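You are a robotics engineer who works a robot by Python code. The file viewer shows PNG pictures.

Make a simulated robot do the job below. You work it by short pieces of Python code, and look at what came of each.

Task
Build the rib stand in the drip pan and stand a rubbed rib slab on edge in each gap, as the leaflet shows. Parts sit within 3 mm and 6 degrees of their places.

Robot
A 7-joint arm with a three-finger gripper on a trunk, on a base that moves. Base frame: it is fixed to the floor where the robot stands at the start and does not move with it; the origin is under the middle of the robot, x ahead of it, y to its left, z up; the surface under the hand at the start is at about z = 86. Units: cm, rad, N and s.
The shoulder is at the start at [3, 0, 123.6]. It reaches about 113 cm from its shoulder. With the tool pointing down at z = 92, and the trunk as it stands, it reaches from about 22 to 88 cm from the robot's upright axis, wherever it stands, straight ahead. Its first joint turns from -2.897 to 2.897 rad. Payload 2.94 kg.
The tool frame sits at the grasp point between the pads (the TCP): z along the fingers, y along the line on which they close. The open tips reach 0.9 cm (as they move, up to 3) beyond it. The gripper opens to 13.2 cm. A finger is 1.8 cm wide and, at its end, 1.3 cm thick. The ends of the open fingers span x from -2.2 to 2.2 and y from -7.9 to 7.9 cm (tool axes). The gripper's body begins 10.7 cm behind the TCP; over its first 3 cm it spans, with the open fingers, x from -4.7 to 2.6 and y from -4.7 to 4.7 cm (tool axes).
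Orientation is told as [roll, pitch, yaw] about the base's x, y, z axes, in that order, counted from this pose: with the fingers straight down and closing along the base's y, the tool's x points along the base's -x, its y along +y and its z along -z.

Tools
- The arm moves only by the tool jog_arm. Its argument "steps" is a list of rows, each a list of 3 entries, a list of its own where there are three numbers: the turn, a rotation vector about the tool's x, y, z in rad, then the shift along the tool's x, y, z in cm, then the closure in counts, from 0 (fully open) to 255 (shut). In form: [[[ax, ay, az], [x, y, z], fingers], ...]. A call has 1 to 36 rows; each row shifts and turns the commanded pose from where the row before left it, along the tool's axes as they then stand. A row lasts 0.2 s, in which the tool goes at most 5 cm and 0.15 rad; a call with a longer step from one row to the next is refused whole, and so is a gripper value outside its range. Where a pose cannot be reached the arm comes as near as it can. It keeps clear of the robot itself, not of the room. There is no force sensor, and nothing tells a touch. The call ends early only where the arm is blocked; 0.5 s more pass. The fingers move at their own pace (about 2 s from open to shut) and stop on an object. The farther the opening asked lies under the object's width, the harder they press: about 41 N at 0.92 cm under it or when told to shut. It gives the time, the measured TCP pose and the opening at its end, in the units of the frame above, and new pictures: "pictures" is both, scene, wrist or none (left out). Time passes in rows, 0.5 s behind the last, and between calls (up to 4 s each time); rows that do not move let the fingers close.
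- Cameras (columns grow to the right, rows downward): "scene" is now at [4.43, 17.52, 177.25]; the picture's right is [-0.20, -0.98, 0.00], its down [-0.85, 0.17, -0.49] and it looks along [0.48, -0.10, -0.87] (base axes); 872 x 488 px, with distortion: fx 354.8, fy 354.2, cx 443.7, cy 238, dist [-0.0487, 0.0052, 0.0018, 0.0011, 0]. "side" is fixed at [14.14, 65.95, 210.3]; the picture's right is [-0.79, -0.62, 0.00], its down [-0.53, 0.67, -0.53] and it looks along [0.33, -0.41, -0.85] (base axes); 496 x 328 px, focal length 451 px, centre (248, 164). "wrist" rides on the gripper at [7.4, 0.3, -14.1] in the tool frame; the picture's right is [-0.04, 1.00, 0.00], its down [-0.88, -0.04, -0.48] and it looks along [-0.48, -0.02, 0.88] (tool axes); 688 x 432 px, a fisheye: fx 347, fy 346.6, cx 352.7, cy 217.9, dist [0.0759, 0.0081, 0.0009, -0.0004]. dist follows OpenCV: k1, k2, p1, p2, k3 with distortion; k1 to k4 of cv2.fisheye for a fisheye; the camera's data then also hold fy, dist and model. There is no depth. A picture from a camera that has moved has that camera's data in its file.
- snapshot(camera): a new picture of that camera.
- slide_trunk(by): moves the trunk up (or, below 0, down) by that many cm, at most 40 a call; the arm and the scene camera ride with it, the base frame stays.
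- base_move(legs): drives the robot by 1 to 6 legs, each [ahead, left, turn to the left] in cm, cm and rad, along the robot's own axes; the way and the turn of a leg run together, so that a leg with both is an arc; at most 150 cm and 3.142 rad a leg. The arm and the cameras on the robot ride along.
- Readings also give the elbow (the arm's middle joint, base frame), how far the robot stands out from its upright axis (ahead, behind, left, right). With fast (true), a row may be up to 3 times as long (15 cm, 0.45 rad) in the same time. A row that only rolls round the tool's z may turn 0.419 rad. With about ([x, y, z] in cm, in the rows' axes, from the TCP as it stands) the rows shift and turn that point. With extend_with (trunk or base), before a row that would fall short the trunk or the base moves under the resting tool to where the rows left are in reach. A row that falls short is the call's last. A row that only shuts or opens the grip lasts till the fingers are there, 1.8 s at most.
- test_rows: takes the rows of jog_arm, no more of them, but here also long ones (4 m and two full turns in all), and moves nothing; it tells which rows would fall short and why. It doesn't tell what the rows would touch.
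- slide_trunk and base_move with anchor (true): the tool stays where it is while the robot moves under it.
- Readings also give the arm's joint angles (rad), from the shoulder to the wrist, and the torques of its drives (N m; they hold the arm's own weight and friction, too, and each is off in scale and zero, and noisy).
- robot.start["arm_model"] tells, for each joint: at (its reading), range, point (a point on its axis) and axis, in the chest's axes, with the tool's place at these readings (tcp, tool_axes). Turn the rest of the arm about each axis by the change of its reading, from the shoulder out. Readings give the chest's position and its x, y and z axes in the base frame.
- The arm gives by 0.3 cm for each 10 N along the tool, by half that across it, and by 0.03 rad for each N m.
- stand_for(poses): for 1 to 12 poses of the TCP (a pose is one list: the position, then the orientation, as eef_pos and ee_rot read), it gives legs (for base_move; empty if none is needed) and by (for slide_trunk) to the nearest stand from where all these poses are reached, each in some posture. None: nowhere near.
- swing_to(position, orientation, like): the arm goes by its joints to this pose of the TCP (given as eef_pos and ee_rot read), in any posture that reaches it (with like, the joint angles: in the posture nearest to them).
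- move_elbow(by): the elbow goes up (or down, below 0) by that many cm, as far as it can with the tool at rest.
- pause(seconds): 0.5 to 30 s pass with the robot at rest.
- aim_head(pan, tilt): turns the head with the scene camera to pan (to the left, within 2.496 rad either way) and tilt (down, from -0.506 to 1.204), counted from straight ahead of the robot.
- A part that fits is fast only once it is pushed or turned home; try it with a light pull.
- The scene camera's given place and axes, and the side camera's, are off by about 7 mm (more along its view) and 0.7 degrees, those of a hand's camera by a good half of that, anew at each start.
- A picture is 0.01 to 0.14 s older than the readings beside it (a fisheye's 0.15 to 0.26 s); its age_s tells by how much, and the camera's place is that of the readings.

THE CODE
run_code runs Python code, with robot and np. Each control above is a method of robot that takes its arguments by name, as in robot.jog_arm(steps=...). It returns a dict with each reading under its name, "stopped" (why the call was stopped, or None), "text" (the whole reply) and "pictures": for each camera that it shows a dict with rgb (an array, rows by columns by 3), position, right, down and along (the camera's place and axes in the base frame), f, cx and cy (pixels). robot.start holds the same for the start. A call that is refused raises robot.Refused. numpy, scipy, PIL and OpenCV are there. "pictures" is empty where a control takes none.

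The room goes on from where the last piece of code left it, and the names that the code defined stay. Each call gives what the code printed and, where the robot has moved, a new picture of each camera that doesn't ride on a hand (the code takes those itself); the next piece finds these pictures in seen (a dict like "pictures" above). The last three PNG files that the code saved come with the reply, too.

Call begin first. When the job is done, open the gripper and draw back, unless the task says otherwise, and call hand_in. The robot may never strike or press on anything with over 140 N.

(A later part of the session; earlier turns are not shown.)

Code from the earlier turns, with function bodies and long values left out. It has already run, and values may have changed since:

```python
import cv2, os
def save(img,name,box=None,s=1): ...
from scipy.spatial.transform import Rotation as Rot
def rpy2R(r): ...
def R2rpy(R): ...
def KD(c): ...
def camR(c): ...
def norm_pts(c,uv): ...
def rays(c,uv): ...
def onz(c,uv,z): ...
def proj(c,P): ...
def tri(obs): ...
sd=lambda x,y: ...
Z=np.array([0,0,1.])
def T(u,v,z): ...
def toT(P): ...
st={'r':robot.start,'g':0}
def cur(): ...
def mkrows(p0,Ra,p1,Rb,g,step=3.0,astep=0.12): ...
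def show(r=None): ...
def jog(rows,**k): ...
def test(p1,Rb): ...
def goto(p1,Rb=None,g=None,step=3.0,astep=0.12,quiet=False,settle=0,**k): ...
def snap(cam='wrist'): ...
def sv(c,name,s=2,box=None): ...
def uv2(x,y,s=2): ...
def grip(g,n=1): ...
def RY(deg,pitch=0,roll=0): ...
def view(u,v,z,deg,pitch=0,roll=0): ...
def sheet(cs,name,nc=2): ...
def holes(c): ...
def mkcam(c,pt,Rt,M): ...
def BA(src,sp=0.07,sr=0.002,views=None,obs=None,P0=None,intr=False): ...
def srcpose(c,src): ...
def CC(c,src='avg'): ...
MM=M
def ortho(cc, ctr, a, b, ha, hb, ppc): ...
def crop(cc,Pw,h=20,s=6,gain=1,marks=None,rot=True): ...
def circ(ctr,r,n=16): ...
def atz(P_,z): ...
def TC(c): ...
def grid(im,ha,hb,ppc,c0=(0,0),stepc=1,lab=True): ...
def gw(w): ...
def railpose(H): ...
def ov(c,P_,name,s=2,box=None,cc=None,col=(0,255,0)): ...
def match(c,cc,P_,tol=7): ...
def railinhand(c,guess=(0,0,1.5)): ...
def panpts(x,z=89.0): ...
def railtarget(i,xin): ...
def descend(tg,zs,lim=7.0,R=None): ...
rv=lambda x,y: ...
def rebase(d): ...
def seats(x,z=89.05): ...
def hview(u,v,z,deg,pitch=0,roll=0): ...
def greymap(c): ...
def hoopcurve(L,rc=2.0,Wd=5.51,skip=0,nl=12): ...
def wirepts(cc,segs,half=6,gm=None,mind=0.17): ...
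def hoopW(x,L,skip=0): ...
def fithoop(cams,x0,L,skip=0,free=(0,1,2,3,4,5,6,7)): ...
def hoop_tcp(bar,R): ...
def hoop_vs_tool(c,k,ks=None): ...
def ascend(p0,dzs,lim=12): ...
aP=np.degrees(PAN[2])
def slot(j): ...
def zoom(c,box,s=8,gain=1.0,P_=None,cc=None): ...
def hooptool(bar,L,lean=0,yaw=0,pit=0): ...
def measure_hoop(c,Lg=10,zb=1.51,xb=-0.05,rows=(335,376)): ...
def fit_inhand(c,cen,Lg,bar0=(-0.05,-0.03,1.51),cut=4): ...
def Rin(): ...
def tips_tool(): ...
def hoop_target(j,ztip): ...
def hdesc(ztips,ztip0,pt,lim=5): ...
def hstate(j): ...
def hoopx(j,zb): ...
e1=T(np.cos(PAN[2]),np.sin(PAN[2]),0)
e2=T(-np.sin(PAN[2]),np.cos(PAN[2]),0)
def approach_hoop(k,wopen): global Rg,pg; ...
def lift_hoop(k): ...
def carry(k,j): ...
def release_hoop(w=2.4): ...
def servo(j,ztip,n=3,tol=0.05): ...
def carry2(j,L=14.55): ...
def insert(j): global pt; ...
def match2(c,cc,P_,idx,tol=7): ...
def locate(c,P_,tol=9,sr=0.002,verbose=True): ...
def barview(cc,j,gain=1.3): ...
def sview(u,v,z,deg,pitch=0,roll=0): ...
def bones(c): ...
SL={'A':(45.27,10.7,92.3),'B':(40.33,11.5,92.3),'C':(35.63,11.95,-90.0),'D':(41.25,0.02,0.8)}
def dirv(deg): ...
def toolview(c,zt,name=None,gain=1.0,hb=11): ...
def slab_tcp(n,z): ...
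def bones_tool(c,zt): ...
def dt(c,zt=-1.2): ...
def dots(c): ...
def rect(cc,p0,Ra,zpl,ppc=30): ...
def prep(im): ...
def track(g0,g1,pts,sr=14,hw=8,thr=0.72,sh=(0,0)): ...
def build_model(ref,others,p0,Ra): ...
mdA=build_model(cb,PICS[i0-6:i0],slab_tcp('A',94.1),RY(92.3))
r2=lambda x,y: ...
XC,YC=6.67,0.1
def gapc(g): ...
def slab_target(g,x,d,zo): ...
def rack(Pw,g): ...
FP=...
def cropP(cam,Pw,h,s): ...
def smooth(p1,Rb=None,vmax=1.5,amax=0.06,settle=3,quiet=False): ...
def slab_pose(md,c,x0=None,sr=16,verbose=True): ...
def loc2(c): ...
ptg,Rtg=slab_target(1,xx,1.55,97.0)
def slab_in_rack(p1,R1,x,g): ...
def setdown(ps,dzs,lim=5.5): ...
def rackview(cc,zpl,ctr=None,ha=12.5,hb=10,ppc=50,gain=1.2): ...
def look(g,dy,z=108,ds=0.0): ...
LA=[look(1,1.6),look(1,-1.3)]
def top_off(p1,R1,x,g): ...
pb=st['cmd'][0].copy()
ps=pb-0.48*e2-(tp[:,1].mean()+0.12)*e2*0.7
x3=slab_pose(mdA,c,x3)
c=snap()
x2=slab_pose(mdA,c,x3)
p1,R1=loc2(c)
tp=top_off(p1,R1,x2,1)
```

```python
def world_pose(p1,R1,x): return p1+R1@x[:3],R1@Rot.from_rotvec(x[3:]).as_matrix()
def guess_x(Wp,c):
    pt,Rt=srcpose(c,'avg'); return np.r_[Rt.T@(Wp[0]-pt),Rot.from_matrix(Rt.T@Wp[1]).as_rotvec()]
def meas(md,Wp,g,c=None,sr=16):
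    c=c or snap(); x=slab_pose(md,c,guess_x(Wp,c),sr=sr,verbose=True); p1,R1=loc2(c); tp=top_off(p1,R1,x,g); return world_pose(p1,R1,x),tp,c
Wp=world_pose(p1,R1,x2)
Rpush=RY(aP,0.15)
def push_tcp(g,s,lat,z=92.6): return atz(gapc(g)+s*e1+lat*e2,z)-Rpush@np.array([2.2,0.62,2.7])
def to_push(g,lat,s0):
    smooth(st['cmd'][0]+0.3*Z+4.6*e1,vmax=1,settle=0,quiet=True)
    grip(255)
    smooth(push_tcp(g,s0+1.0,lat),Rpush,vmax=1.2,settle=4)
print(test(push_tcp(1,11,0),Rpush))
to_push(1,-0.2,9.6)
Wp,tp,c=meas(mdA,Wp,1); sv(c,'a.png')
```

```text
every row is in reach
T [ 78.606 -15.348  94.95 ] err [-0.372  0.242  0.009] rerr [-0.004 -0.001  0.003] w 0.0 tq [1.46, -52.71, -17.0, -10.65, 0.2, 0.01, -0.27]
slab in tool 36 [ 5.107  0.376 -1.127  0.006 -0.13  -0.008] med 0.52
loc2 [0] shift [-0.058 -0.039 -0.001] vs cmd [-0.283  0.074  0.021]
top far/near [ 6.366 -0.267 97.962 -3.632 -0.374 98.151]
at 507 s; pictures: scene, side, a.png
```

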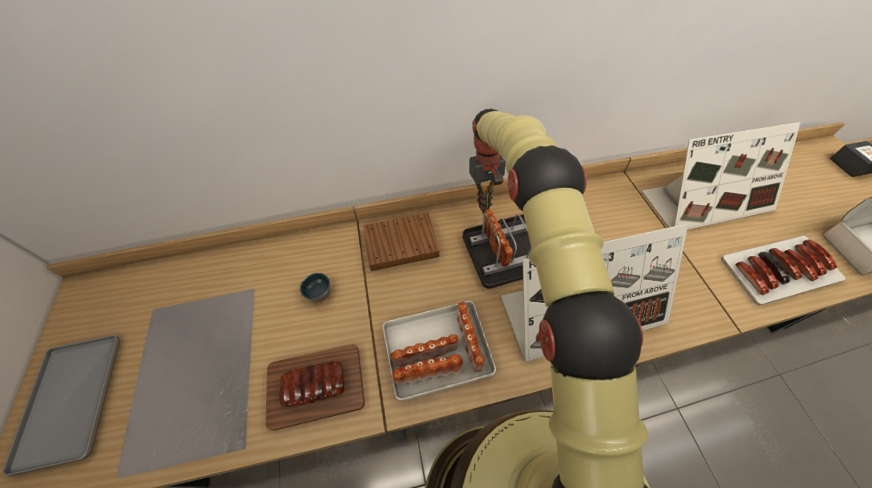

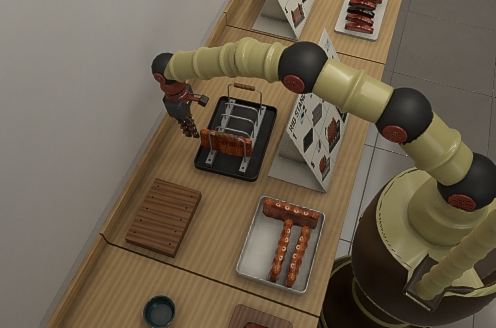

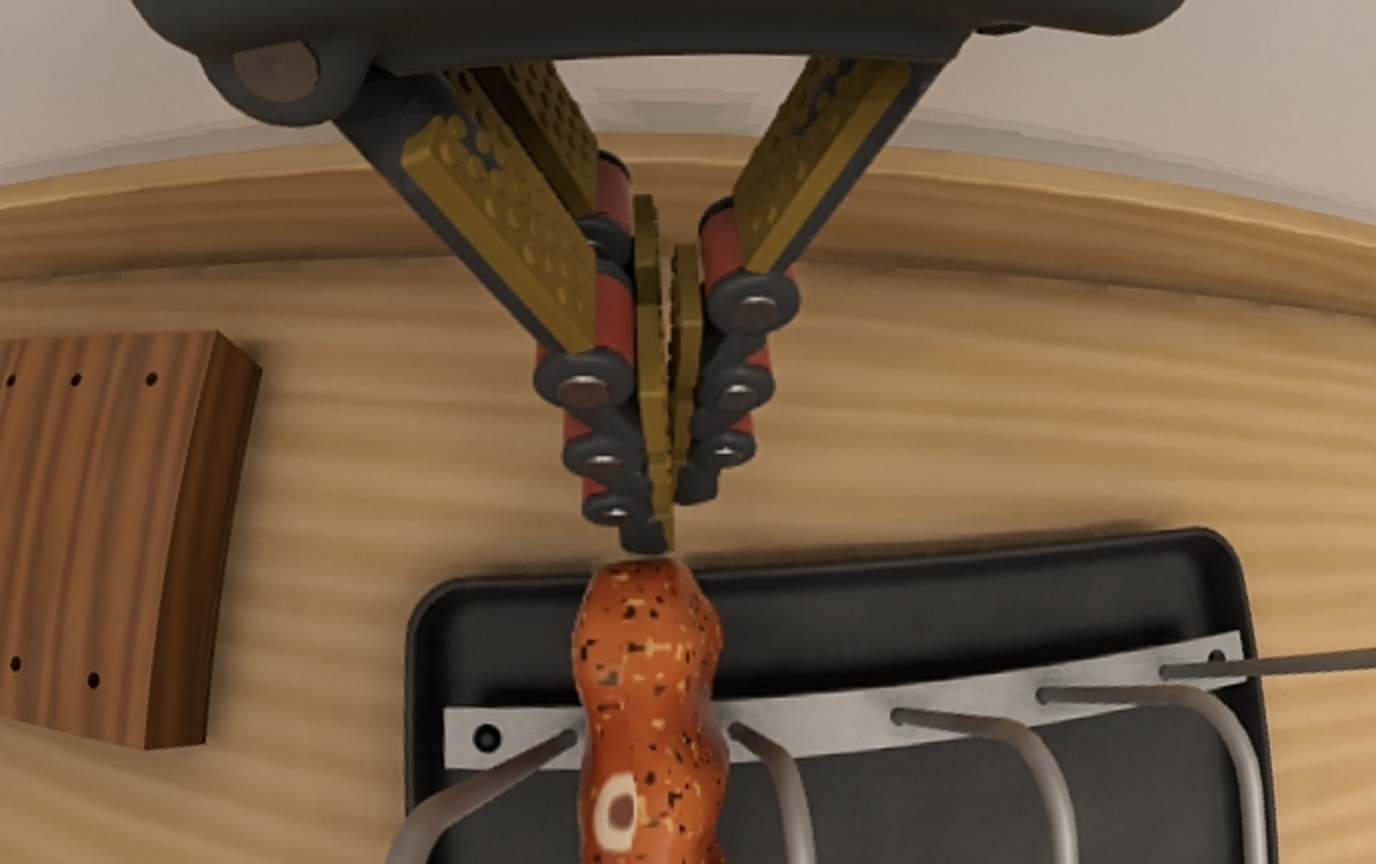

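```python
def regrip_shift(md,Wp,g,xin,target=0.05):
    # xin: pose of the slab in the tool when held
    Rt=Wp[1]@Rot.from_rotvec(xin[3:]).as_matrix().T; pt=Wp[0]-Rt@xin[:3]
    return pt,Rt
rebase(T(-0.27,0.1,0))
smooth(st['cmd'][0]+1.0*e1+1.5*Z,vmax=1,settle=0,quiet=True)
grip(gw(4.4))
pr=ps-0.1*Z+T(-0.22,0.05,0)+0.05*e1
smooth(pr+4.5*e1+0.2*Z,Rtg,vmax=1,settle=0,quiet=True)
smooth(pr,vmax=1)
Wp,tp,c=meas(mdA,Wp,1); print('finger s',rack(cur()[0]+FP@cur()[1].T,1)[:,0])
print(grip(gw(3.2)),grip(gw(1.5),2))
Wp,tp,c=meas(mdA,Wp,1)
pb=st['cmd'][0].copy(); sh=0.05-tp[:,1].mean()
smooth(pb+0.9*Z,vmax=0.5,settle=0,quiet=True)
smooth(pb+0.9*Z+sh*e2,vmax=0.3,settle=4)
Wp,tp,c=meas(mdA,(Wp[0]+0.9*Z+sh*e2,Wp[1]),1)
ps=pb+sh*e2+0.6*(0.05-tp[:,1].mean())*e2
dz=setdown(ps,[0.6,0.3,0.1,-0.05,-0.2,-0.35,-0.5],lim=3.5)
Wp,tp,c=meas(mdA,(Wp[0]-0.9*Z,Wp[1]),1)
```

```text
T [ 74.364 -15.167  96.58 ] err [-0.069  0.042  0.116] rerr [0.002 0.003 0.001] w 4.41 tq [1.47, -49.23, -16.39, -10.02, 0.23, 0.25, -0.31]
slab in tool 90 [ 0.666 -0.242 -0.192 -0.002 -0.215 -0.07 ] med 0.41
loc2 [13] shift [ 0.007  0.025 -0.007] vs cmd [-0.028  0.051  0.082]
top far/near [ 6.348 -0.165 97.976 -3.651 -0.268 97.958]
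finger s [5.943 6.016 6.376 6.504 7.095 7.64  7.036 6.962 7.386]
3.21 2.91
slab in tool 85 [ 0.675 -0.207 -0.214  0.007 -0.213 -0.074] med 0.49
loc2 [13] shift [ 0.011 -0.008  0.001] vs cmd [-0.008 -0.005  0.055]
top far/near [ 6.356 -0.178 97.962 -3.643 -0.308 97.918]
T [ 74.371 -14.778  97.56 ] err [-0.042  0.138  0.196] rerr [ 0.002 -0.001 -0.   ] w 2.91 tq [1.05, -51.92, -17.78, -10.6, 0.17, 0.34, -0.25]
slab in tool 81 [ 0.858 -0.199 -0.178  0.013 -0.273 -0.073] med 0.51
no holes
top far/near [ 6.108  0.243 98.815 -3.871  0.081 98.182]
dz 0.6 err [0.103 0.27  0.246] dtq [0. 0. 0. 0. 0. 0. 0.] w 2.91
dz 0.3 err [-0.031  0.157 -0.094] dtq [-0.51  0.16  1.6   0.93  0.    0.22  0.1 ] w 2.91
dz 0.1 err [-0.152  0.146  0.086] dtq [-0.23  0.3   0.56  0.84  0.03  0.1  -0.01] w 2.91
dz -0.05 err [-0.155  0.136  0.236] dtq [ 0.07  2.73  1.42  0.83 -0.01  0.   -0.08] w 2.91
dz -0.2 err [-0.145  0.133  0.376] dtq [ 0.2   6.57  2.51  1.03  0.06 -0.8   0.1 ] w 2.91
contact
slab in tool 87 [ 0.705 -0.23  -0.184  0.007 -0.221 -0.072] med 0.46
loc2 [13] shift [ 0.033 -0.024  0.003] vs cmd [-0.055  0.061  0.231]
top far/near [ 6.281  0.096 97.922 -3.718 -0.019 97.881]
at 522 s; pictures: scene, side
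```

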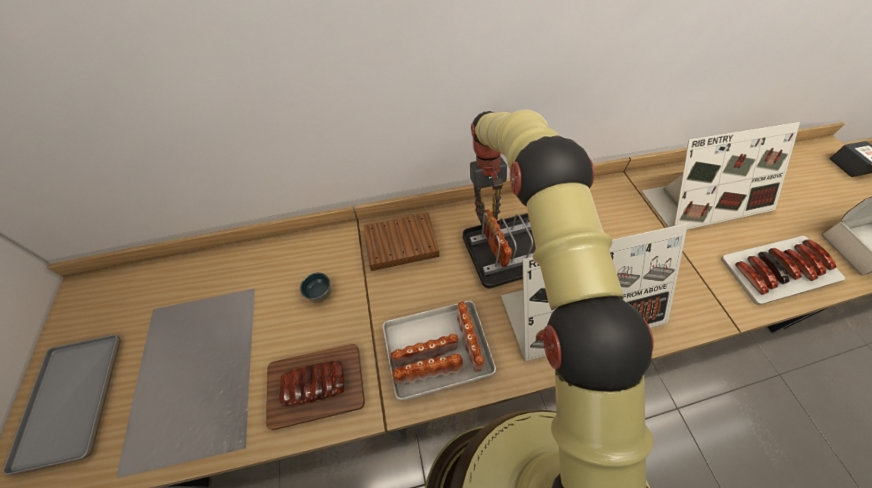

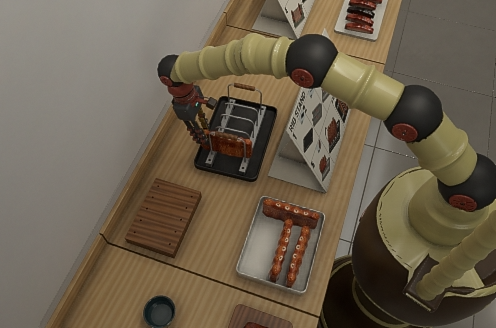

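```python
goto(ps+0.0*Z,step=0.5,settle=1,quiet=True)
print(grip(gw(2.8)),grip(gw(3.3)),grip(gw(3.9),2))
Wp,tp,c=meas(mdA,Wp,1)
def push_center(md,Wp,tp,g):
    lat=tp[:,1].mean(); d=tp[:,0].mean()
    to_push(g,lat-0.05,8.2+d)
    Wp,tp,c=meas(md,Wp,g); d0=tp[:,0].mean(); s=8.2+d0-0.5*d0
    for it in range(5):
        smooth(push_tcp(g,s,lat-0.05),vmax=0.3,settle=3)
        Wp,tp,c=meas(md,(Wp[0]-(0.5*d0 if it==0 else step)*e1,Wp[1]),g); d=tp[:,0].mean(); print('  s',round(s,2),'offset',round(d,2))
        if d<0.07: break
        step=d if d<0.35 else d-0.15
        s-=step
    return Wp,tp,c
Wp,tp,c=push_center(mdA,Wp,tp,1); sv(c,'a.png')
```

```text
2.93 3.33 3.92
slab in tool 87 [ 0.643 -0.193 -0.307 -0.007 -0.216 -0.072] med 0.51
loc2 [13] shift [ 0.009  0.008 -0.003] vs cmd [-0.042  0.116  0.008]
top far/near [ 6.387  0.18  98.006 -3.612  0.088 97.975]
T [ 78.87  -15.164  94.92 ] err [-0.076  0.143 -0.021] rerr [-0.002  0.005 -0.005] w 0.0 tq [1.03, -52.19, -17.48, -9.84, 0.24, 0.11, -0.29]
slab in tool 35 [ 5.441  0.528 -1.107  0.01  -0.142 -0.015] med 0.5
loc2 [0] shift [ 0.068 -0.102 -0.008] vs cmd [ 0.023 -0.024 -0.029]
top far/near [ 6.324  0.077 97.958 -3.674 -0.042 98.079]
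T [ 77.215 -15.271  95.   ] err [-0.01   0.152  0.059] rerr [-0.002  0.005 -0.005] w 0.0 tq [0.72, -50.51, -16.87, -9.73, 0.22, 0.35, -0.27]
slab in tool 44 [ 4.427  0.528 -1.253 -0.015 -0.142 -0.009] med 0.54
no holes
top far/near [ 5.6    0.132 97.979 -4.399  0.092 98.103]
  s 8.86 offset 0.6
T [ 76.763 -15.295  94.99 ] err [-0.013  0.159  0.049] rerr [-0.002  0.005 -0.005] w 0.0 tq [1.11, -50.29, -16.56, -9.61, 0.14, 0.3, -0.27]
slab in tool 44 [ 4.444  0.472 -1.306  0.015 -0.125 -0.004] med 0.56
no holes
top far/near [ 5.154  0.145 98.075 -4.842  0.133 98.366]
  s 8.41 offset 0.16
T [ 76.563 -15.353  95.06 ] err [-0.057  0.111  0.119] rerr [-0.002  0.005 -0.005] w 0.0 tq [1.02, -50.24, -17.38, -10.32, 0.18, 0.1, -0.31]
slab in tool 45 [ 4.439  0.464 -1.262 -0.002 -0.141 -0.   ] med 0.61
no holes
top far/near [ 4.966  0.147 98.013 -5.033  0.185 98.152]
  s 8.26 offset -0.03
at 535 s; pictures: scene, side, a.png
```

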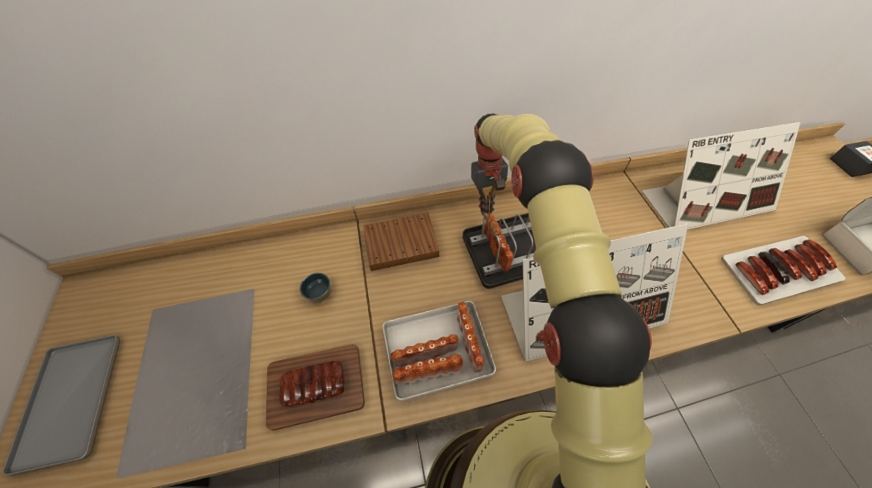

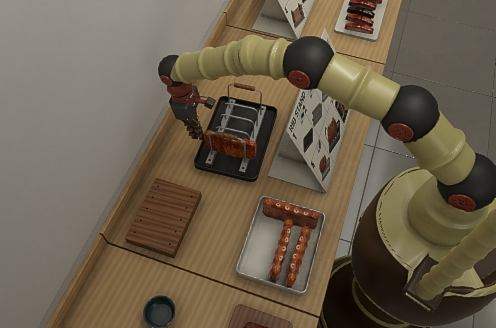

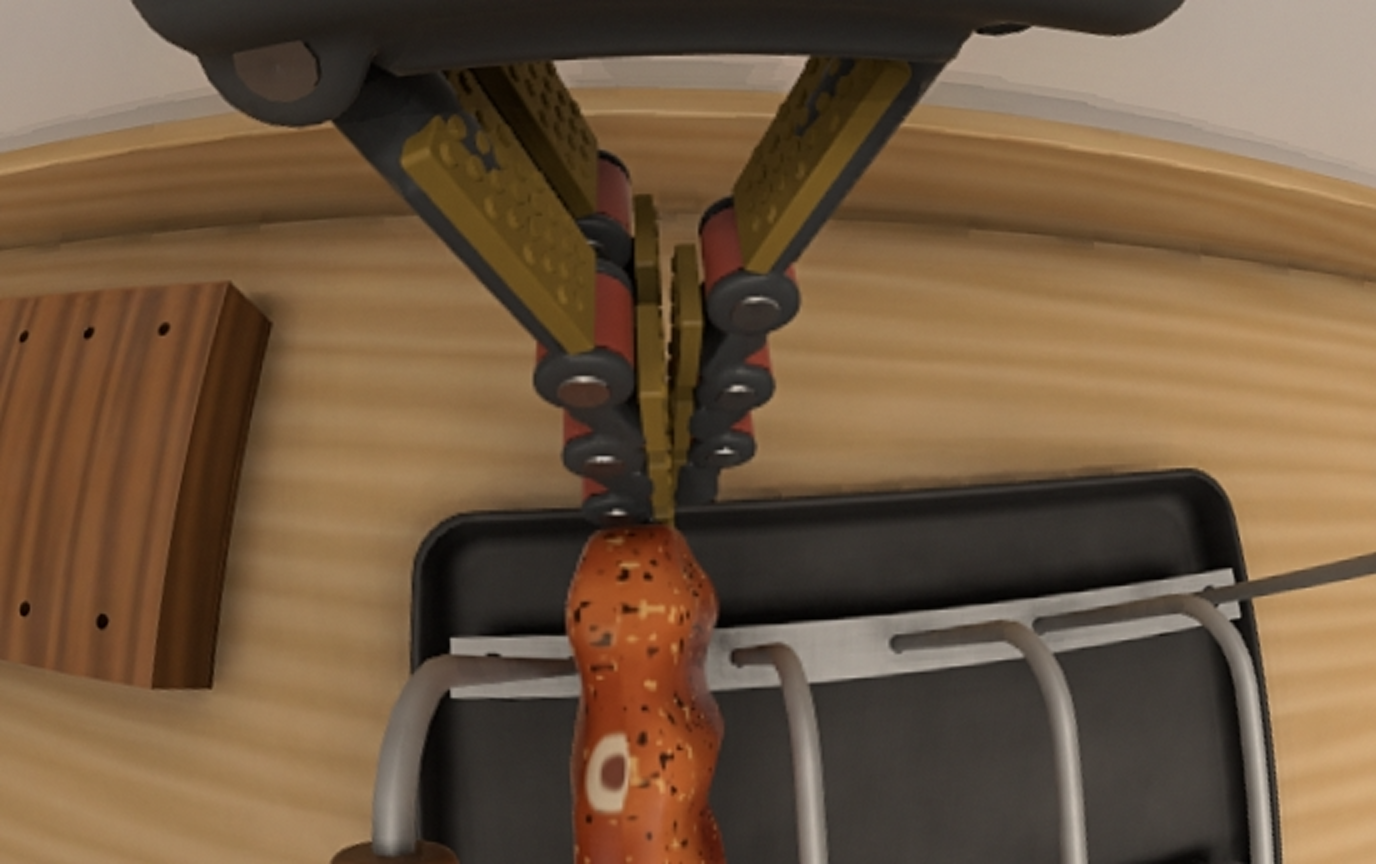

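```python
def leave():
    smooth(st['cmd'][0]+1.2*e1,vmax=0.8,settle=0,quiet=True)
    smooth(atz(st['cmd'][0],108),vmax=3,settle=0,quiet=True)
    grip(0)
leave()
LA=[look(1,1.5),look(1,-1.5)]
def rackviews(cams,g,name):
    ims=[]
    for cc,zp in((cams[0],93.5),(cams[1],93.5),(cams[0],96.5)):
        im=rackview(cc,zp,gapc(g),4.5,10); cv2.line(im,(225,0),(225,1000),(0,255,0),1); cv2.line(im,(0,500),(450,500),(0,255,0),1); ims.append(im)
    save(np.hstack(ims),name)
rackviews(LA,1,'a.png')
```

```text
loc2 [ 6 13] shift [ 0.024 -0.054  0.023] vs cmd [-0.077 -0.095  0.079]
loc2 [13] shift [-0.051  0.006  0.001] vs cmd [-0.164 -0.03  -0.055]
at 544 s; pictures: scene, side, a.png
```

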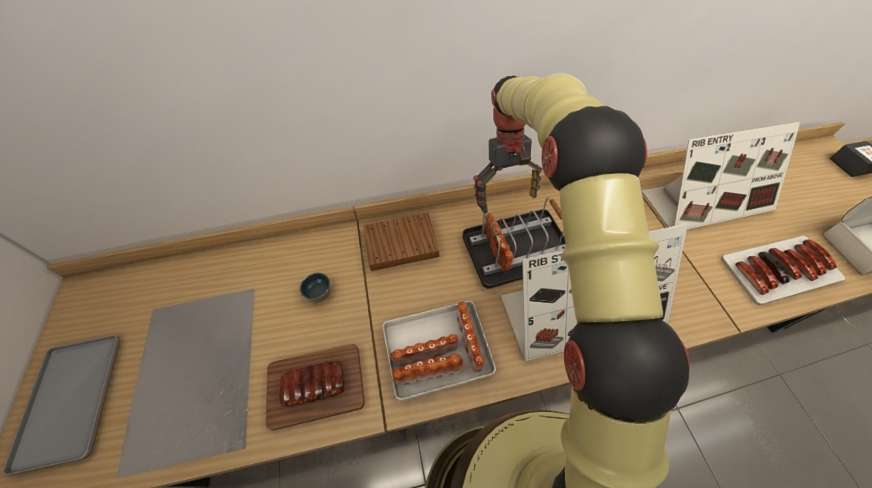

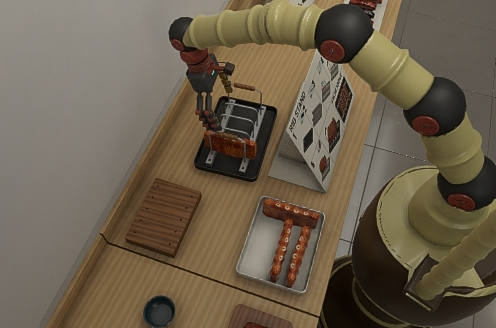

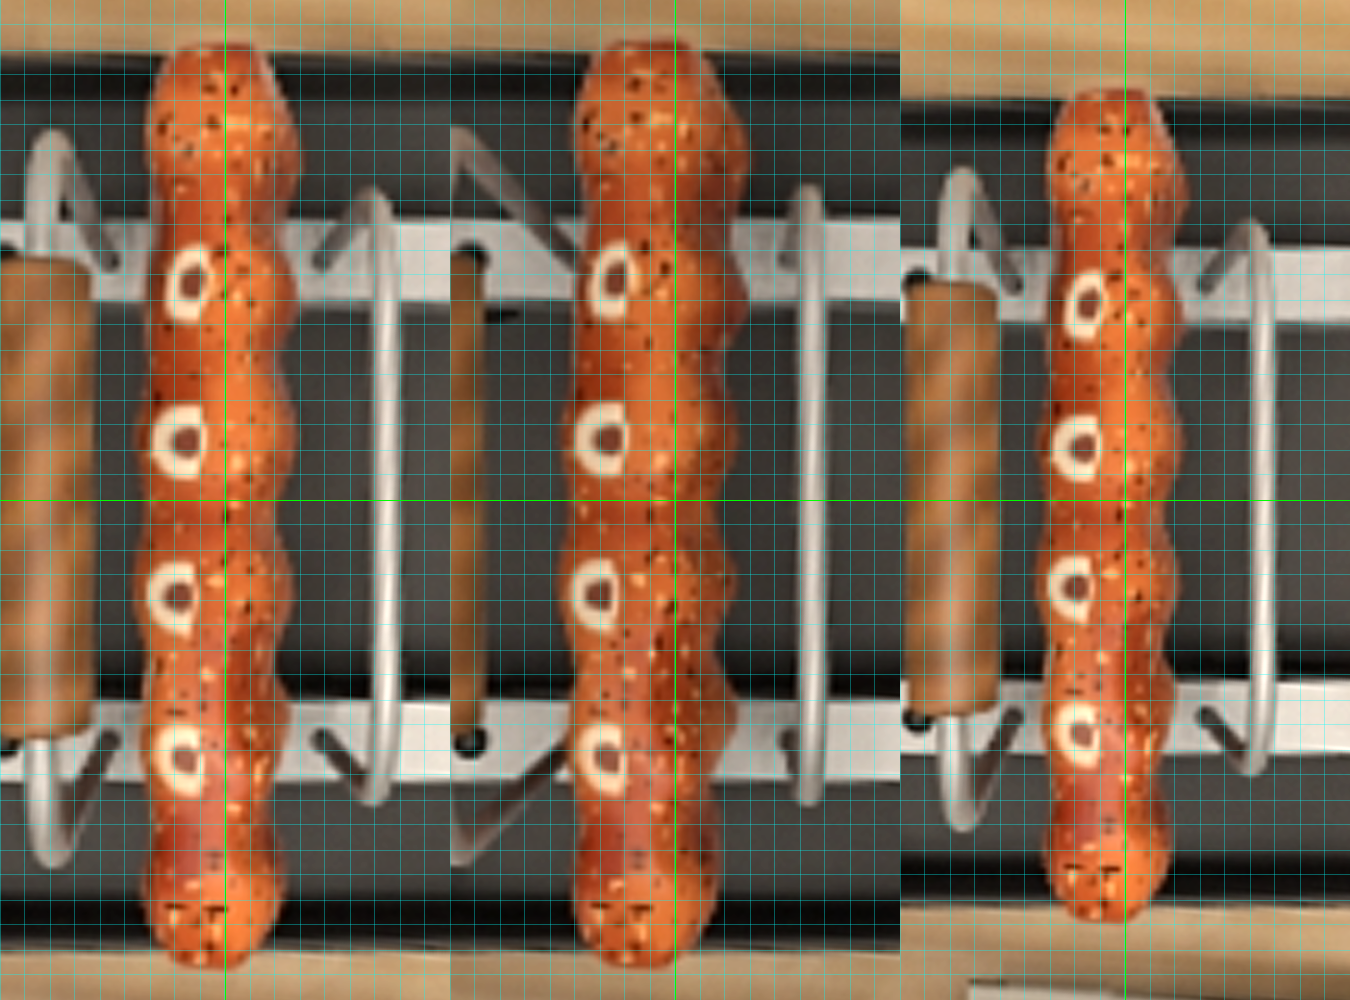

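```python
def hover_slab(n):
    a=SL[n][2]; Ra=RY(a); p0=slab_tcp(n,99.2)
    goto(atz(p0,106),Ra,g=gw(3.6),settle=1,quiet=True)
    vs=[]
    for dy in(-2.6,-1.2,1.3,2.6,0):
        goto(p0+dy*Ra[:,1],step=1.5,settle=5,quiet=True); vs.append(snap())
    ims=[]
    for c in vs[1:3]+vs[4:]:
        cc=CC(c); print('cam right of line',-(cc['position']-p0)@Ra[:,1])
        im=ortho(cc,atz(p0,91.5)+4*Ra[:,0],-Ra[:,1],-Ra[:,0],4.5,7,50); im=grid(im,4.5,7,50,(0,-4),0.5,lab=False); cv2.line(im,(225,0),(225,1000),(0,255,0),1); ims.append(im)
    save(np.hstack(ims),'a.png')
    b=bones(vs[-1]); Pb=(onz(CC(vs[-1]),b[:,:2],95.3)-p0)@Ra; print(Pb[np.abs(Pb[:,1]-1)<1.5][:,:2])
    return vs
goto(T(70,5,112),RY(0),quiet=True)
goto(T(45,10,112),RY(-45),quiet=True)
vsC=hover_slab('C'); sv(vsC[-1],'b.png')
```

```text
cam right of line 0.8613736752667964
cam right of line -1.6452124125695828
cam right of line -0.291797702892793
[[ 8.246  1.324]
 [ 5.604  1.239]
 [ 2.941  1.106]
 [-4.699  1.875]]
at 558 s; pictures: scene, side, a.png, b.png
```

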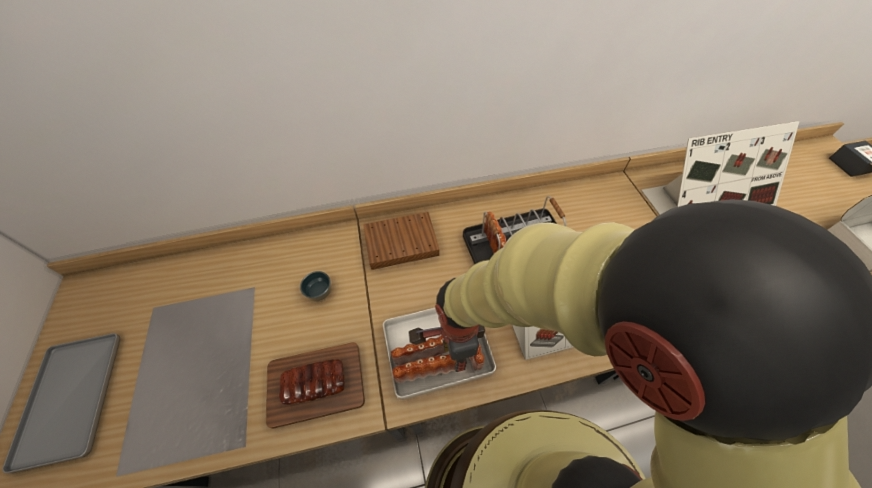

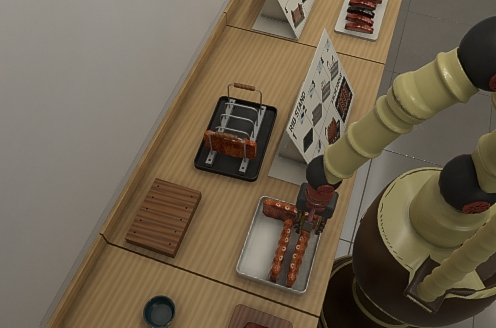

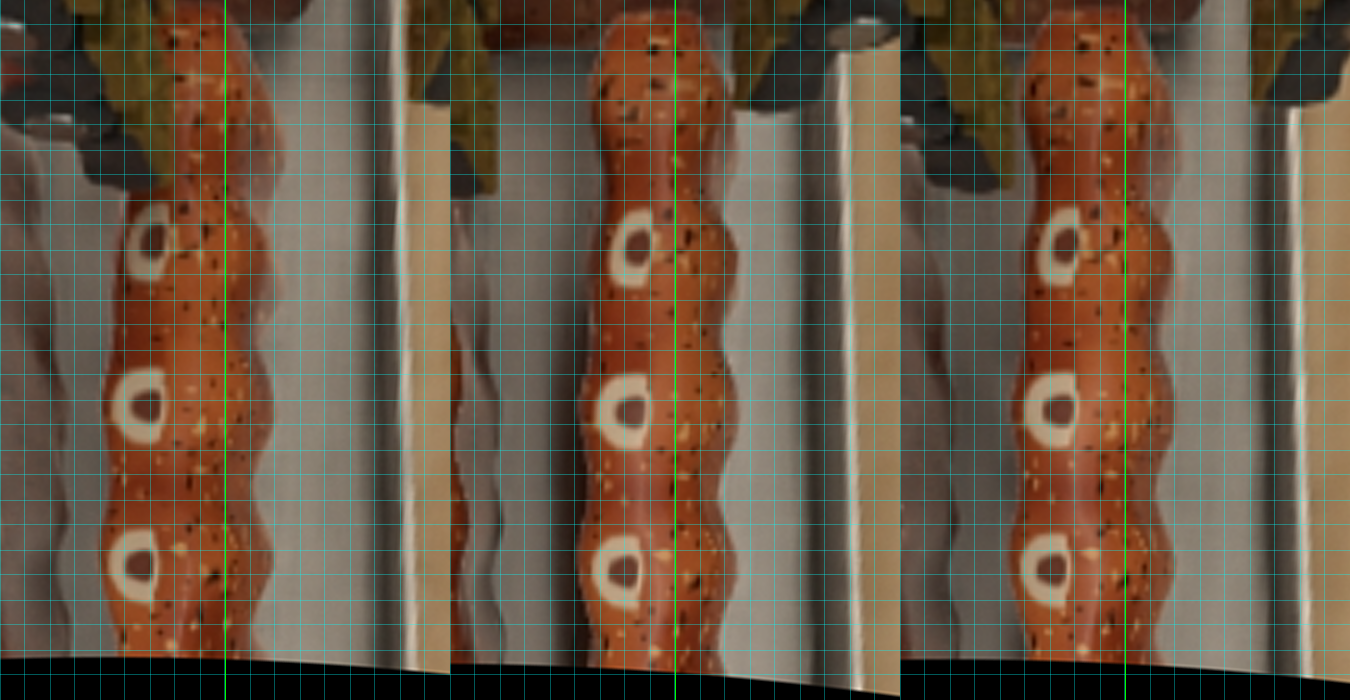

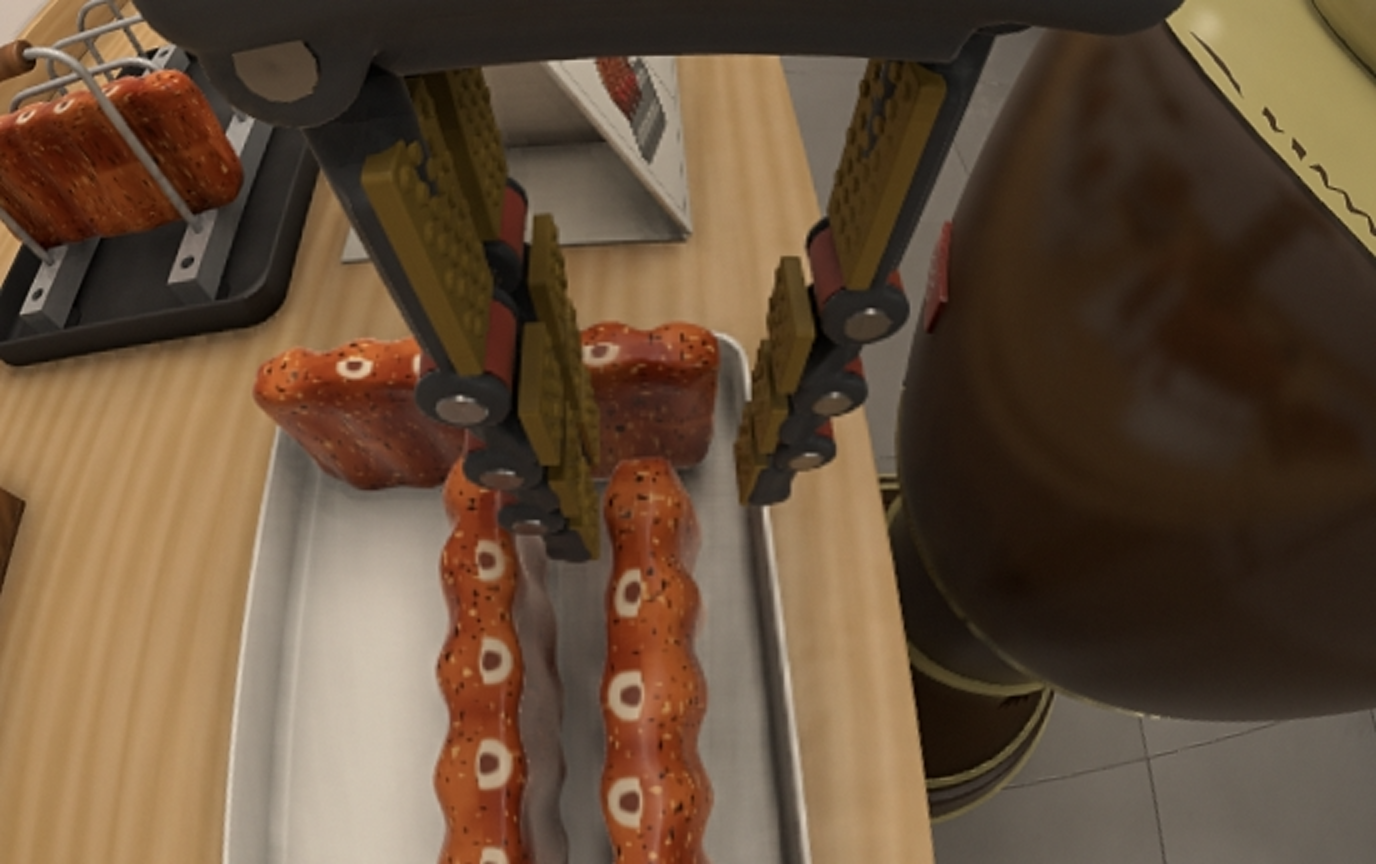

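```python
XIN=np.array([0.31,-0.22,-0.45,-0.035,-0.15,-0.06])
def tray_pose(n,vs):
    W=(slab_tcp(n,94.1),RY(SL[n][2])); os_=[];ys=[]
    for c in vs[1:3]+vs[4:]:
        x=slab_pose(mdA,c,guess_x(W,c),sr=20); o,Rs=world_pose(*srcpose(c,'avg'),x)
        t_=o+np.array([[0,0,-1.1],[8,0,-1.1]])@Rs.T; os_.append(t_[0]); d=toT(t_[0]-t_[1]); ys.append(np.degrees(np.arctan2(d[1],d[0])))
    print(toT(os_),ys)
    return atz(np.mean(os_,0),94.1),RY(np.mean(ys))
def tool_for(W,xin): Rt=W[1]@Rot.from_rotvec(xin[3:]).as_matrix().T; return W[0]-Rt@xin[:3],Rt
def top_err(x,xin):
    f=lambda y:y[:3]+Rot.from_rotvec(y[3:]).as_matrix()@np.array([0,0,-1.1]); return f(x)-f(xin)
def grasp(W):
    pg,Rg=tool_for(W,XIN)
    smooth(pg+5.5*Z,Rg,vmax=1,settle=3,quiet=True)
    smooth(pg+2.6*Z,vmax=1,settle=4,quiet=True)
    c=snap(); x=slab_pose(mdA,c,guess_x(W,c)); xe=XIN.copy(); xe[:3]+=Rg.T@(-2.6*Z); e=top_err(x,xe); print('top err in tool',e)
    rebase(-Rg@np.array([e[0],e[1],0])*0.8)
    smooth(pg,vmax=0.7,settle=4)
    c=snap(); x=slab_pose(mdA,c,XIN); print('top err in tool',top_err(x,XIN)); c0=c
    print(grip(gw(3.1)),grip(gw(1.5),2))
    c=snap(); x=slab_pose(mdA,c,x)
    smooth(pg+2.0*Z,vmax=0.5,settle=2)
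    c=snap(); x=slab_pose(mdA,c,x)
    sheet([c0,c],'a.png')
    return pg,x
WC=tray_pose('C',vsC)
pg,x=grasp(WC)
```

```text
slab in tool 89 [-0.145  1.432  4.968 -0.004 -0.003  0.003] med 0.34
slab in tool 102 [-0.139 -1.214  4.958  0.005  0.003  0.002] med 0.36
slab in tool 102 [-0.105  0.257  4.968  0.01  -0.004  0.002] med 0.33
[[35.394  5.086 95.211]
 [35.258  5.209 95.203]
 [35.397  5.163 95.218]] [np.float64(-89.95673996649273), np.float64(-89.97899838353301), np.float64(-89.93361872155788)]
slab in tool 99 [ 0.036 -0.23   2.093  0.004 -0.145 -0.057] med 0.48
top err in tool [ 0.107 -0.069 -0.028]
T [35.556  5.187 93.62 ] err [0.019 0.285 0.019] rerr [-0.007  0.003  0.002] w 3.66 tq [2.1, -18.74, -11.3, -5.37, 0.33, -0.15, -0.2]
slab in tool 102 [ 0.185 -0.257 -0.54  -0.005 -0.146 -0.058] med 0.58
top err in tool [-0.129 -0.004 -0.091]
3.04 2.99
slab in tool 104 [ 0.124 -0.195 -0.568 -0.017 -0.15  -0.063] med 0.58
T [35.375  5.091 95.57 ] err [-0.162  0.189 -0.031] rerr [ 0.002 -0.002 -0.001] w 2.99 tq [1.21, -19.23, -12.4, -6.94, 0.53, -0.05, -0.26]
slab in tool 101 [ 0.13  -0.196 -0.572 -0.015 -0.151 -0.063] med 0.56
at 568 s; pictures: scene, side, a.png
```

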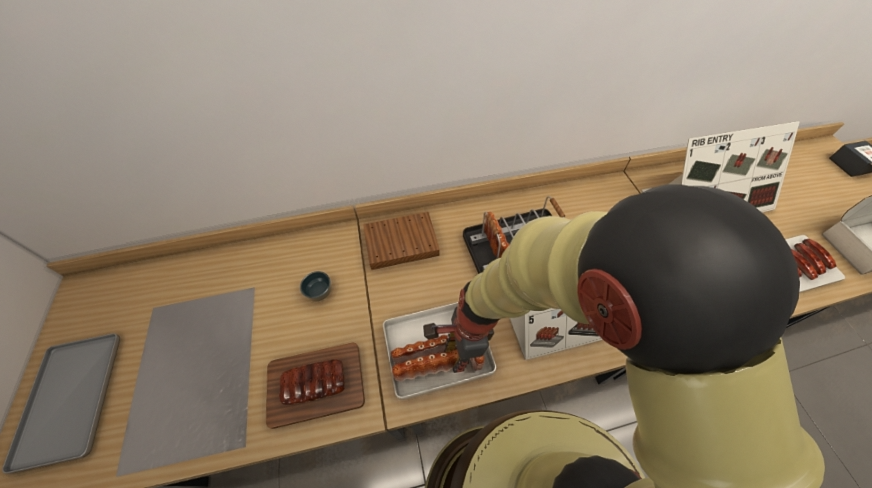

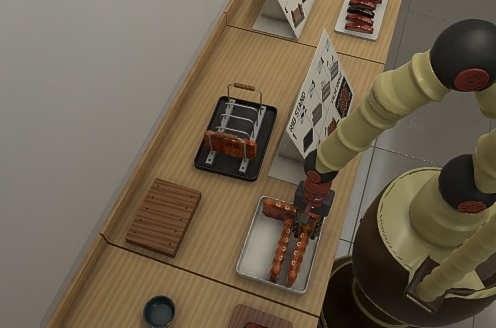

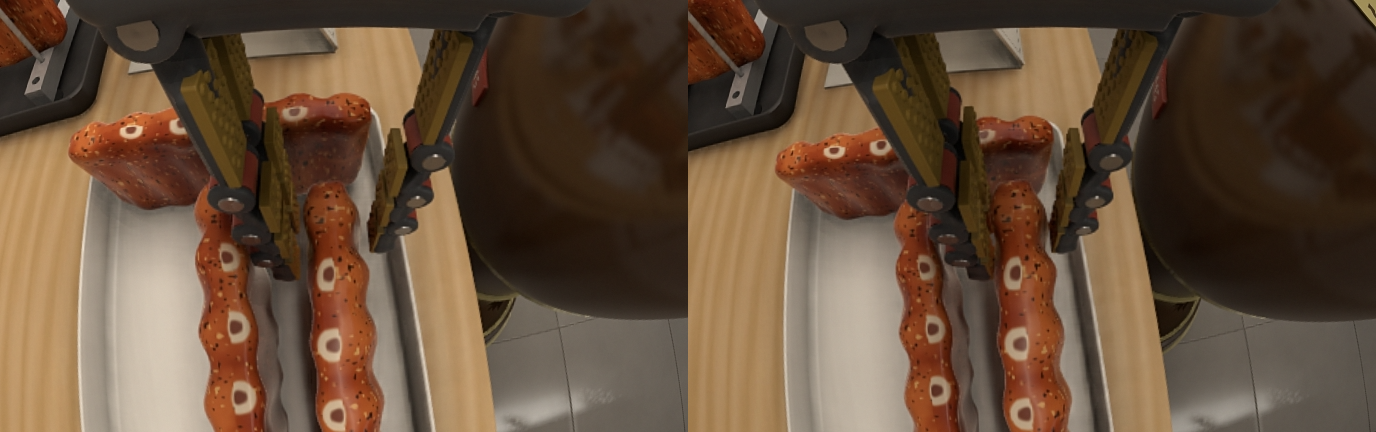

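```python
LAT=0.03
def fixroll(x): y=x.copy(); y[3]-=0.03; y[1]-=0.033; return y
def plan(g,x):
    xx=fixroll(x); p_,R_=slab_target(g,xx,1.5,96.85); d=1.5+6.05-rack(p_+FP@R_.T,g)[:,0].min()
    p_,R_=slab_target(g,xx,d,96.85); p_=p_+LAT*e2; print('d',d,'fingers',rack(p_+FP@R_.T,g)[[1,3,7,8]].ravel()); return p_,R_,d
def bring(g,pg,x,via):
    smooth(atz(pg,113),vmax=2,settle=0,quiet=True)
    ptg,Rtg,d=plan(g,x)
    smooth(via,vmax=2.5,settle=0,quiet=True)
    smooth(T(74,6,113),Rtg,vmax=2.5,amax=0.1,settle=0,quiet=True)
    smooth(ptg+15.5*Z,vmax=2.5,settle=5)
    c=snap(); x=slab_pose(mdA,c,x); p1,R1=loc2(c); rebase(0.8*(p1-c['cmd'][0]))
    ptg,Rtg,d=plan(g,x)
    smooth(ptg+11*Z,Rtg,vmax=1.5,settle=4,quiet=True)
    c=snap(); x=slab_pose(mdA,c,x); p1,R1=loc2(c); tp=top_off(p1,R1,x,g); ca=c
    rebase(0.6*(p1-c['cmd'][0]))
    smooth(ptg+1.7*Z,vmax=1.2,settle=4)
    c=snap(); x=slab_pose(mdA,c,x); p1,R1=loc2(c); tp=top_off(p1,R1,x,g); slab_in_rack(p1,R1,fixroll(x),g)
    sv(c,'a.png')
    return ptg,Rtg,x,tp
ptg,Rtg,x,tp=bring(2,pg,x,T(66,8,113))
```

```text
d 1.8412602463449756 fingers [ 6.124  2.898 93.631  6.441  3.572 96.44   7.082 -2.671 93.711  7.335 -3.094 96.575]
T [ 74.448 -19.744 111.72 ] err [-0.194  0.113 -0.034] rerr [-0.003  0.002 -0.001] w 2.99 tq [1.66, -49.95, -18.98, -11.22, 0.12, 0.25, -0.31]
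slab in tool 101 [ 0.172 -0.177 -0.565 -0.02  -0.165 -0.063] med 0.42
loc2 [ 0 13] shift [-0.025 -0.018  0.015] vs cmd [-0.15   0.053 -0.005]
d 1.8416124999677397 fingers [ 6.124  2.865 93.654  6.481  3.55  96.456  7.079 -2.704 93.743  7.372 -3.116 96.605]
slab in tool 102 [ 0.173 -0.179 -0.563 -0.017 -0.165 -0.063] med 0.41
loc2 [ 0 13] shift [ 0.046 -0.091 -0.027] vs cmd [ 0.01  -0.079 -0.014]
top far/near [  6.84    0.015 108.923  -3.16    0.009 108.885]
T [ 74.763 -19.842  97.9  ] err [ 0.085  0.036 -0.054] rerr [-0.    -0.004 -0.004] w 2.99 tq [1.25, -53.38, -17.99, -10.82, -0.03, 0.36, -0.25]
slab in tool 99 [ 0.174 -0.178 -0.561 -0.018 -0.167 -0.063] med 0.41
loc2 [ 0 13] shift [ 0.044 -0.067 -0.041] vs cmd [ 0.063 -0.024 -0.066]
top far/near [ 6.895  0.069 99.567 -3.105  0.063 99.52 ]
centre, far foot, near foot [ 1.918  0.006 95.042  7.943 -0.015 90.526 -4.056  0.007 90.458] rot [ 0.002 -0.006  0.002]
finger s [6.126 6.202 6.433 6.549 7.002 7.414 7.222 7.146 7.425]
at 592 s; pictures: scene, side, a.png
```

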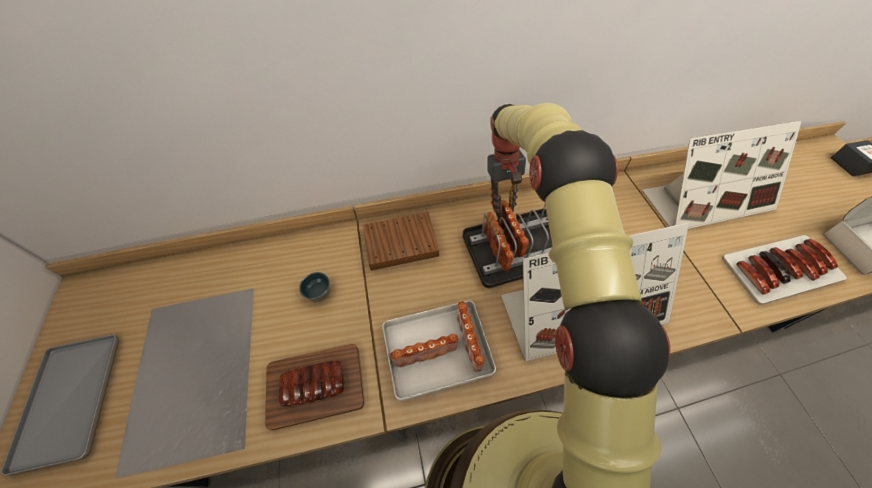

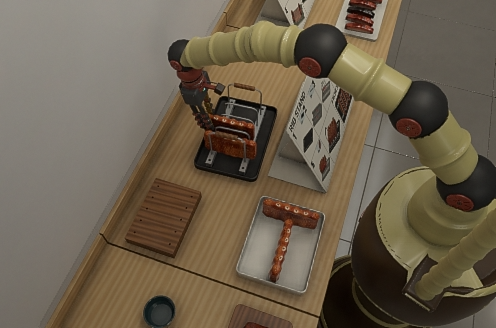

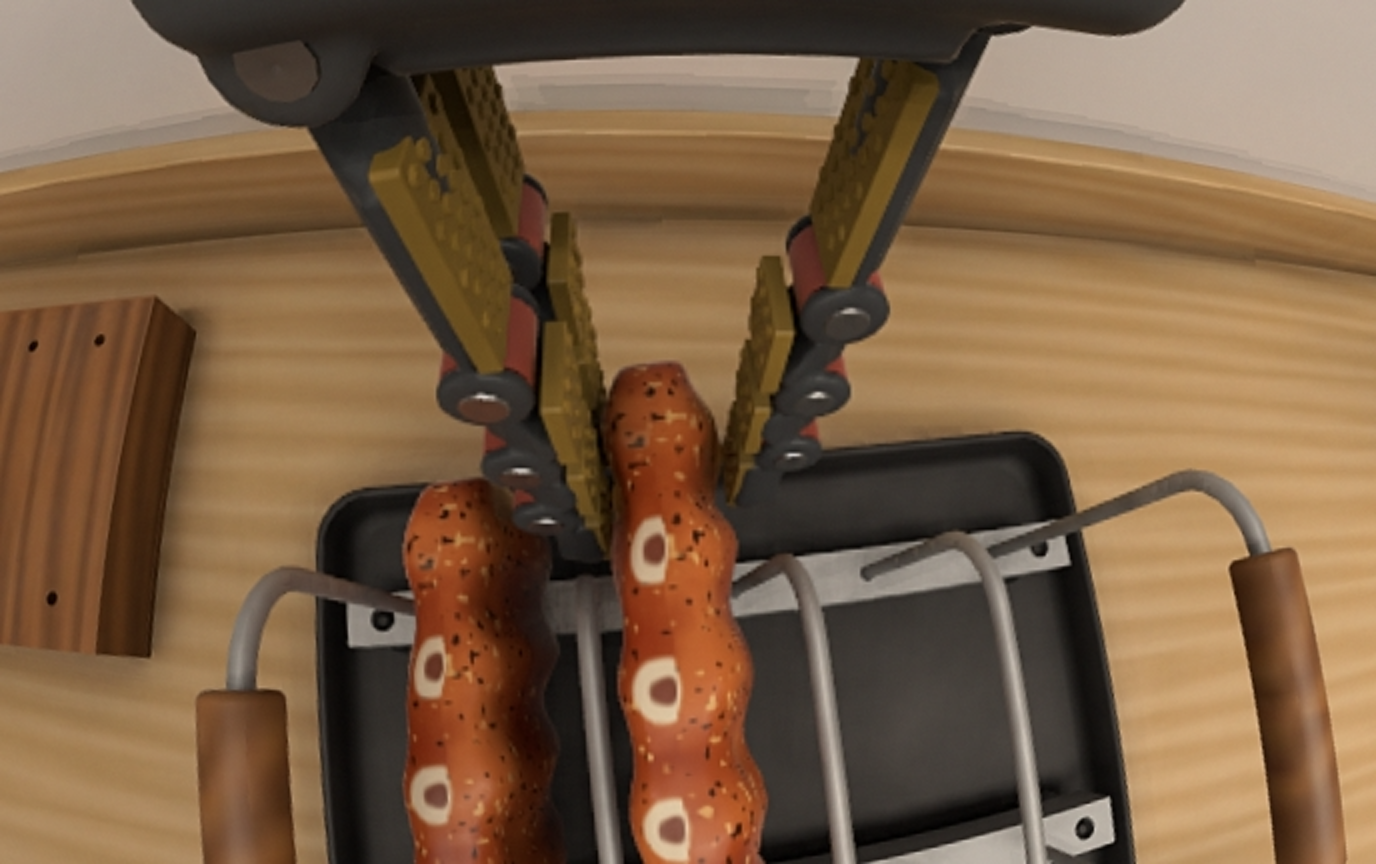

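```python
def put(g,ptg,x,tp,smin):
    ps=ptg+(5.98-smin)*e1+0.7*(0.03-tp[:,1].mean())*e2
    dz=setdown(ps,[1.2,0.8,0.5,0.3,0.15,0,-0.15,-0.3,-0.45,-0.6],lim=3.5)
    c=snap(); x=slab_pose(mdA,c,x); p1,R1=loc2(c); tp=top_off(p1,R1,x,g); slab_in_rack(p1,R1,fixroll(x),g)
    return ps,dz,world_pose(p1,R1,x),tp
def letgo(g,ps,dz,Wp):
    goto(ps+(dz+0.12)*Z,step=0.5,settle=1,quiet=True)
    print(grip(gw(2.8)),grip(gw(3.4),2))
    Wp,tp,c=meas(mdA,Wp,g); sv(c,'a.png'); return Wp,tp
ps,dz,Wp,tp=put(2,ptg,x,tp,6.126)
if abs(tp[:,1].mean()-0.03)<0.15: Wp,tp=letgo(2,ps,dz,Wp)
```

```text
dz 1.2 err [0.116 0.11  0.096] dtq [0. 0. 0. 0. 0. 0. 0.] w 2.99
dz 0.8 err [ 0.057  0.247 -0.084] dtq [-0.11 -0.47 -0.21 -0.49 -0.01  0.11  0.02] w 2.99
dz 0.5 err [0.182 0.056 0.036] dtq [ 0.15  0.14  0.01  0.21 -0.03  0.    0.04] w 2.99
dz 0.3 err [0.069 0.158 0.116] dtq [ 0.2  -0.01  0.03  0.31  0.08  0.02  0.07] w 2.99
dz 0.15 err [-0.104  0.207  0.056] dtq [-0.75  0.37 -0.44 -0.25  0.    0.02  0.17] w 2.99
dz 0 err [0.03  0.076 0.146] dtq [ 0.11  2.13  1.31  0.03 -0.02  0.08  0.03] w 2.99
dz -0.15 err [-0.011  0.08   0.296] dtq [0.13 6.36 1.2  0.99 0.1  0.1  0.07] w 2.99
contact
slab in tool 99 [ 0.177 -0.181 -0.565 -0.014 -0.167 -0.063] med 0.42
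loc2 [ 0 13] shift [ 0.039 -0.057 -0.073] vs cmd [0.016 0.02  0.12 ]
top far/near [ 6.71   0.088 97.916 -3.29   0.07  97.915]
centre, far foot, near foot [ 1.712  0.009 93.414  7.717 -0.017 88.87  -4.283 -0.008 88.857] rot [ 0.005 -0.001  0.001]
finger s [5.921 5.996 6.24  6.356 6.823 7.248 7.021 6.946 7.24 ]
2.99 3.43
slab in tool 98 [ 0.199 -0.36  -0.6   -0.018 -0.162 -0.064] med 0.41
loc2 [13] shift [ 0.082 -0.064  0.006] vs cmd [ 0.067  0.075 -0.04 ]
top far/near [ 6.734 -0.043 97.921 -3.266 -0.069 97.913]
at 598 s; pictures: scene, side, a.png
```

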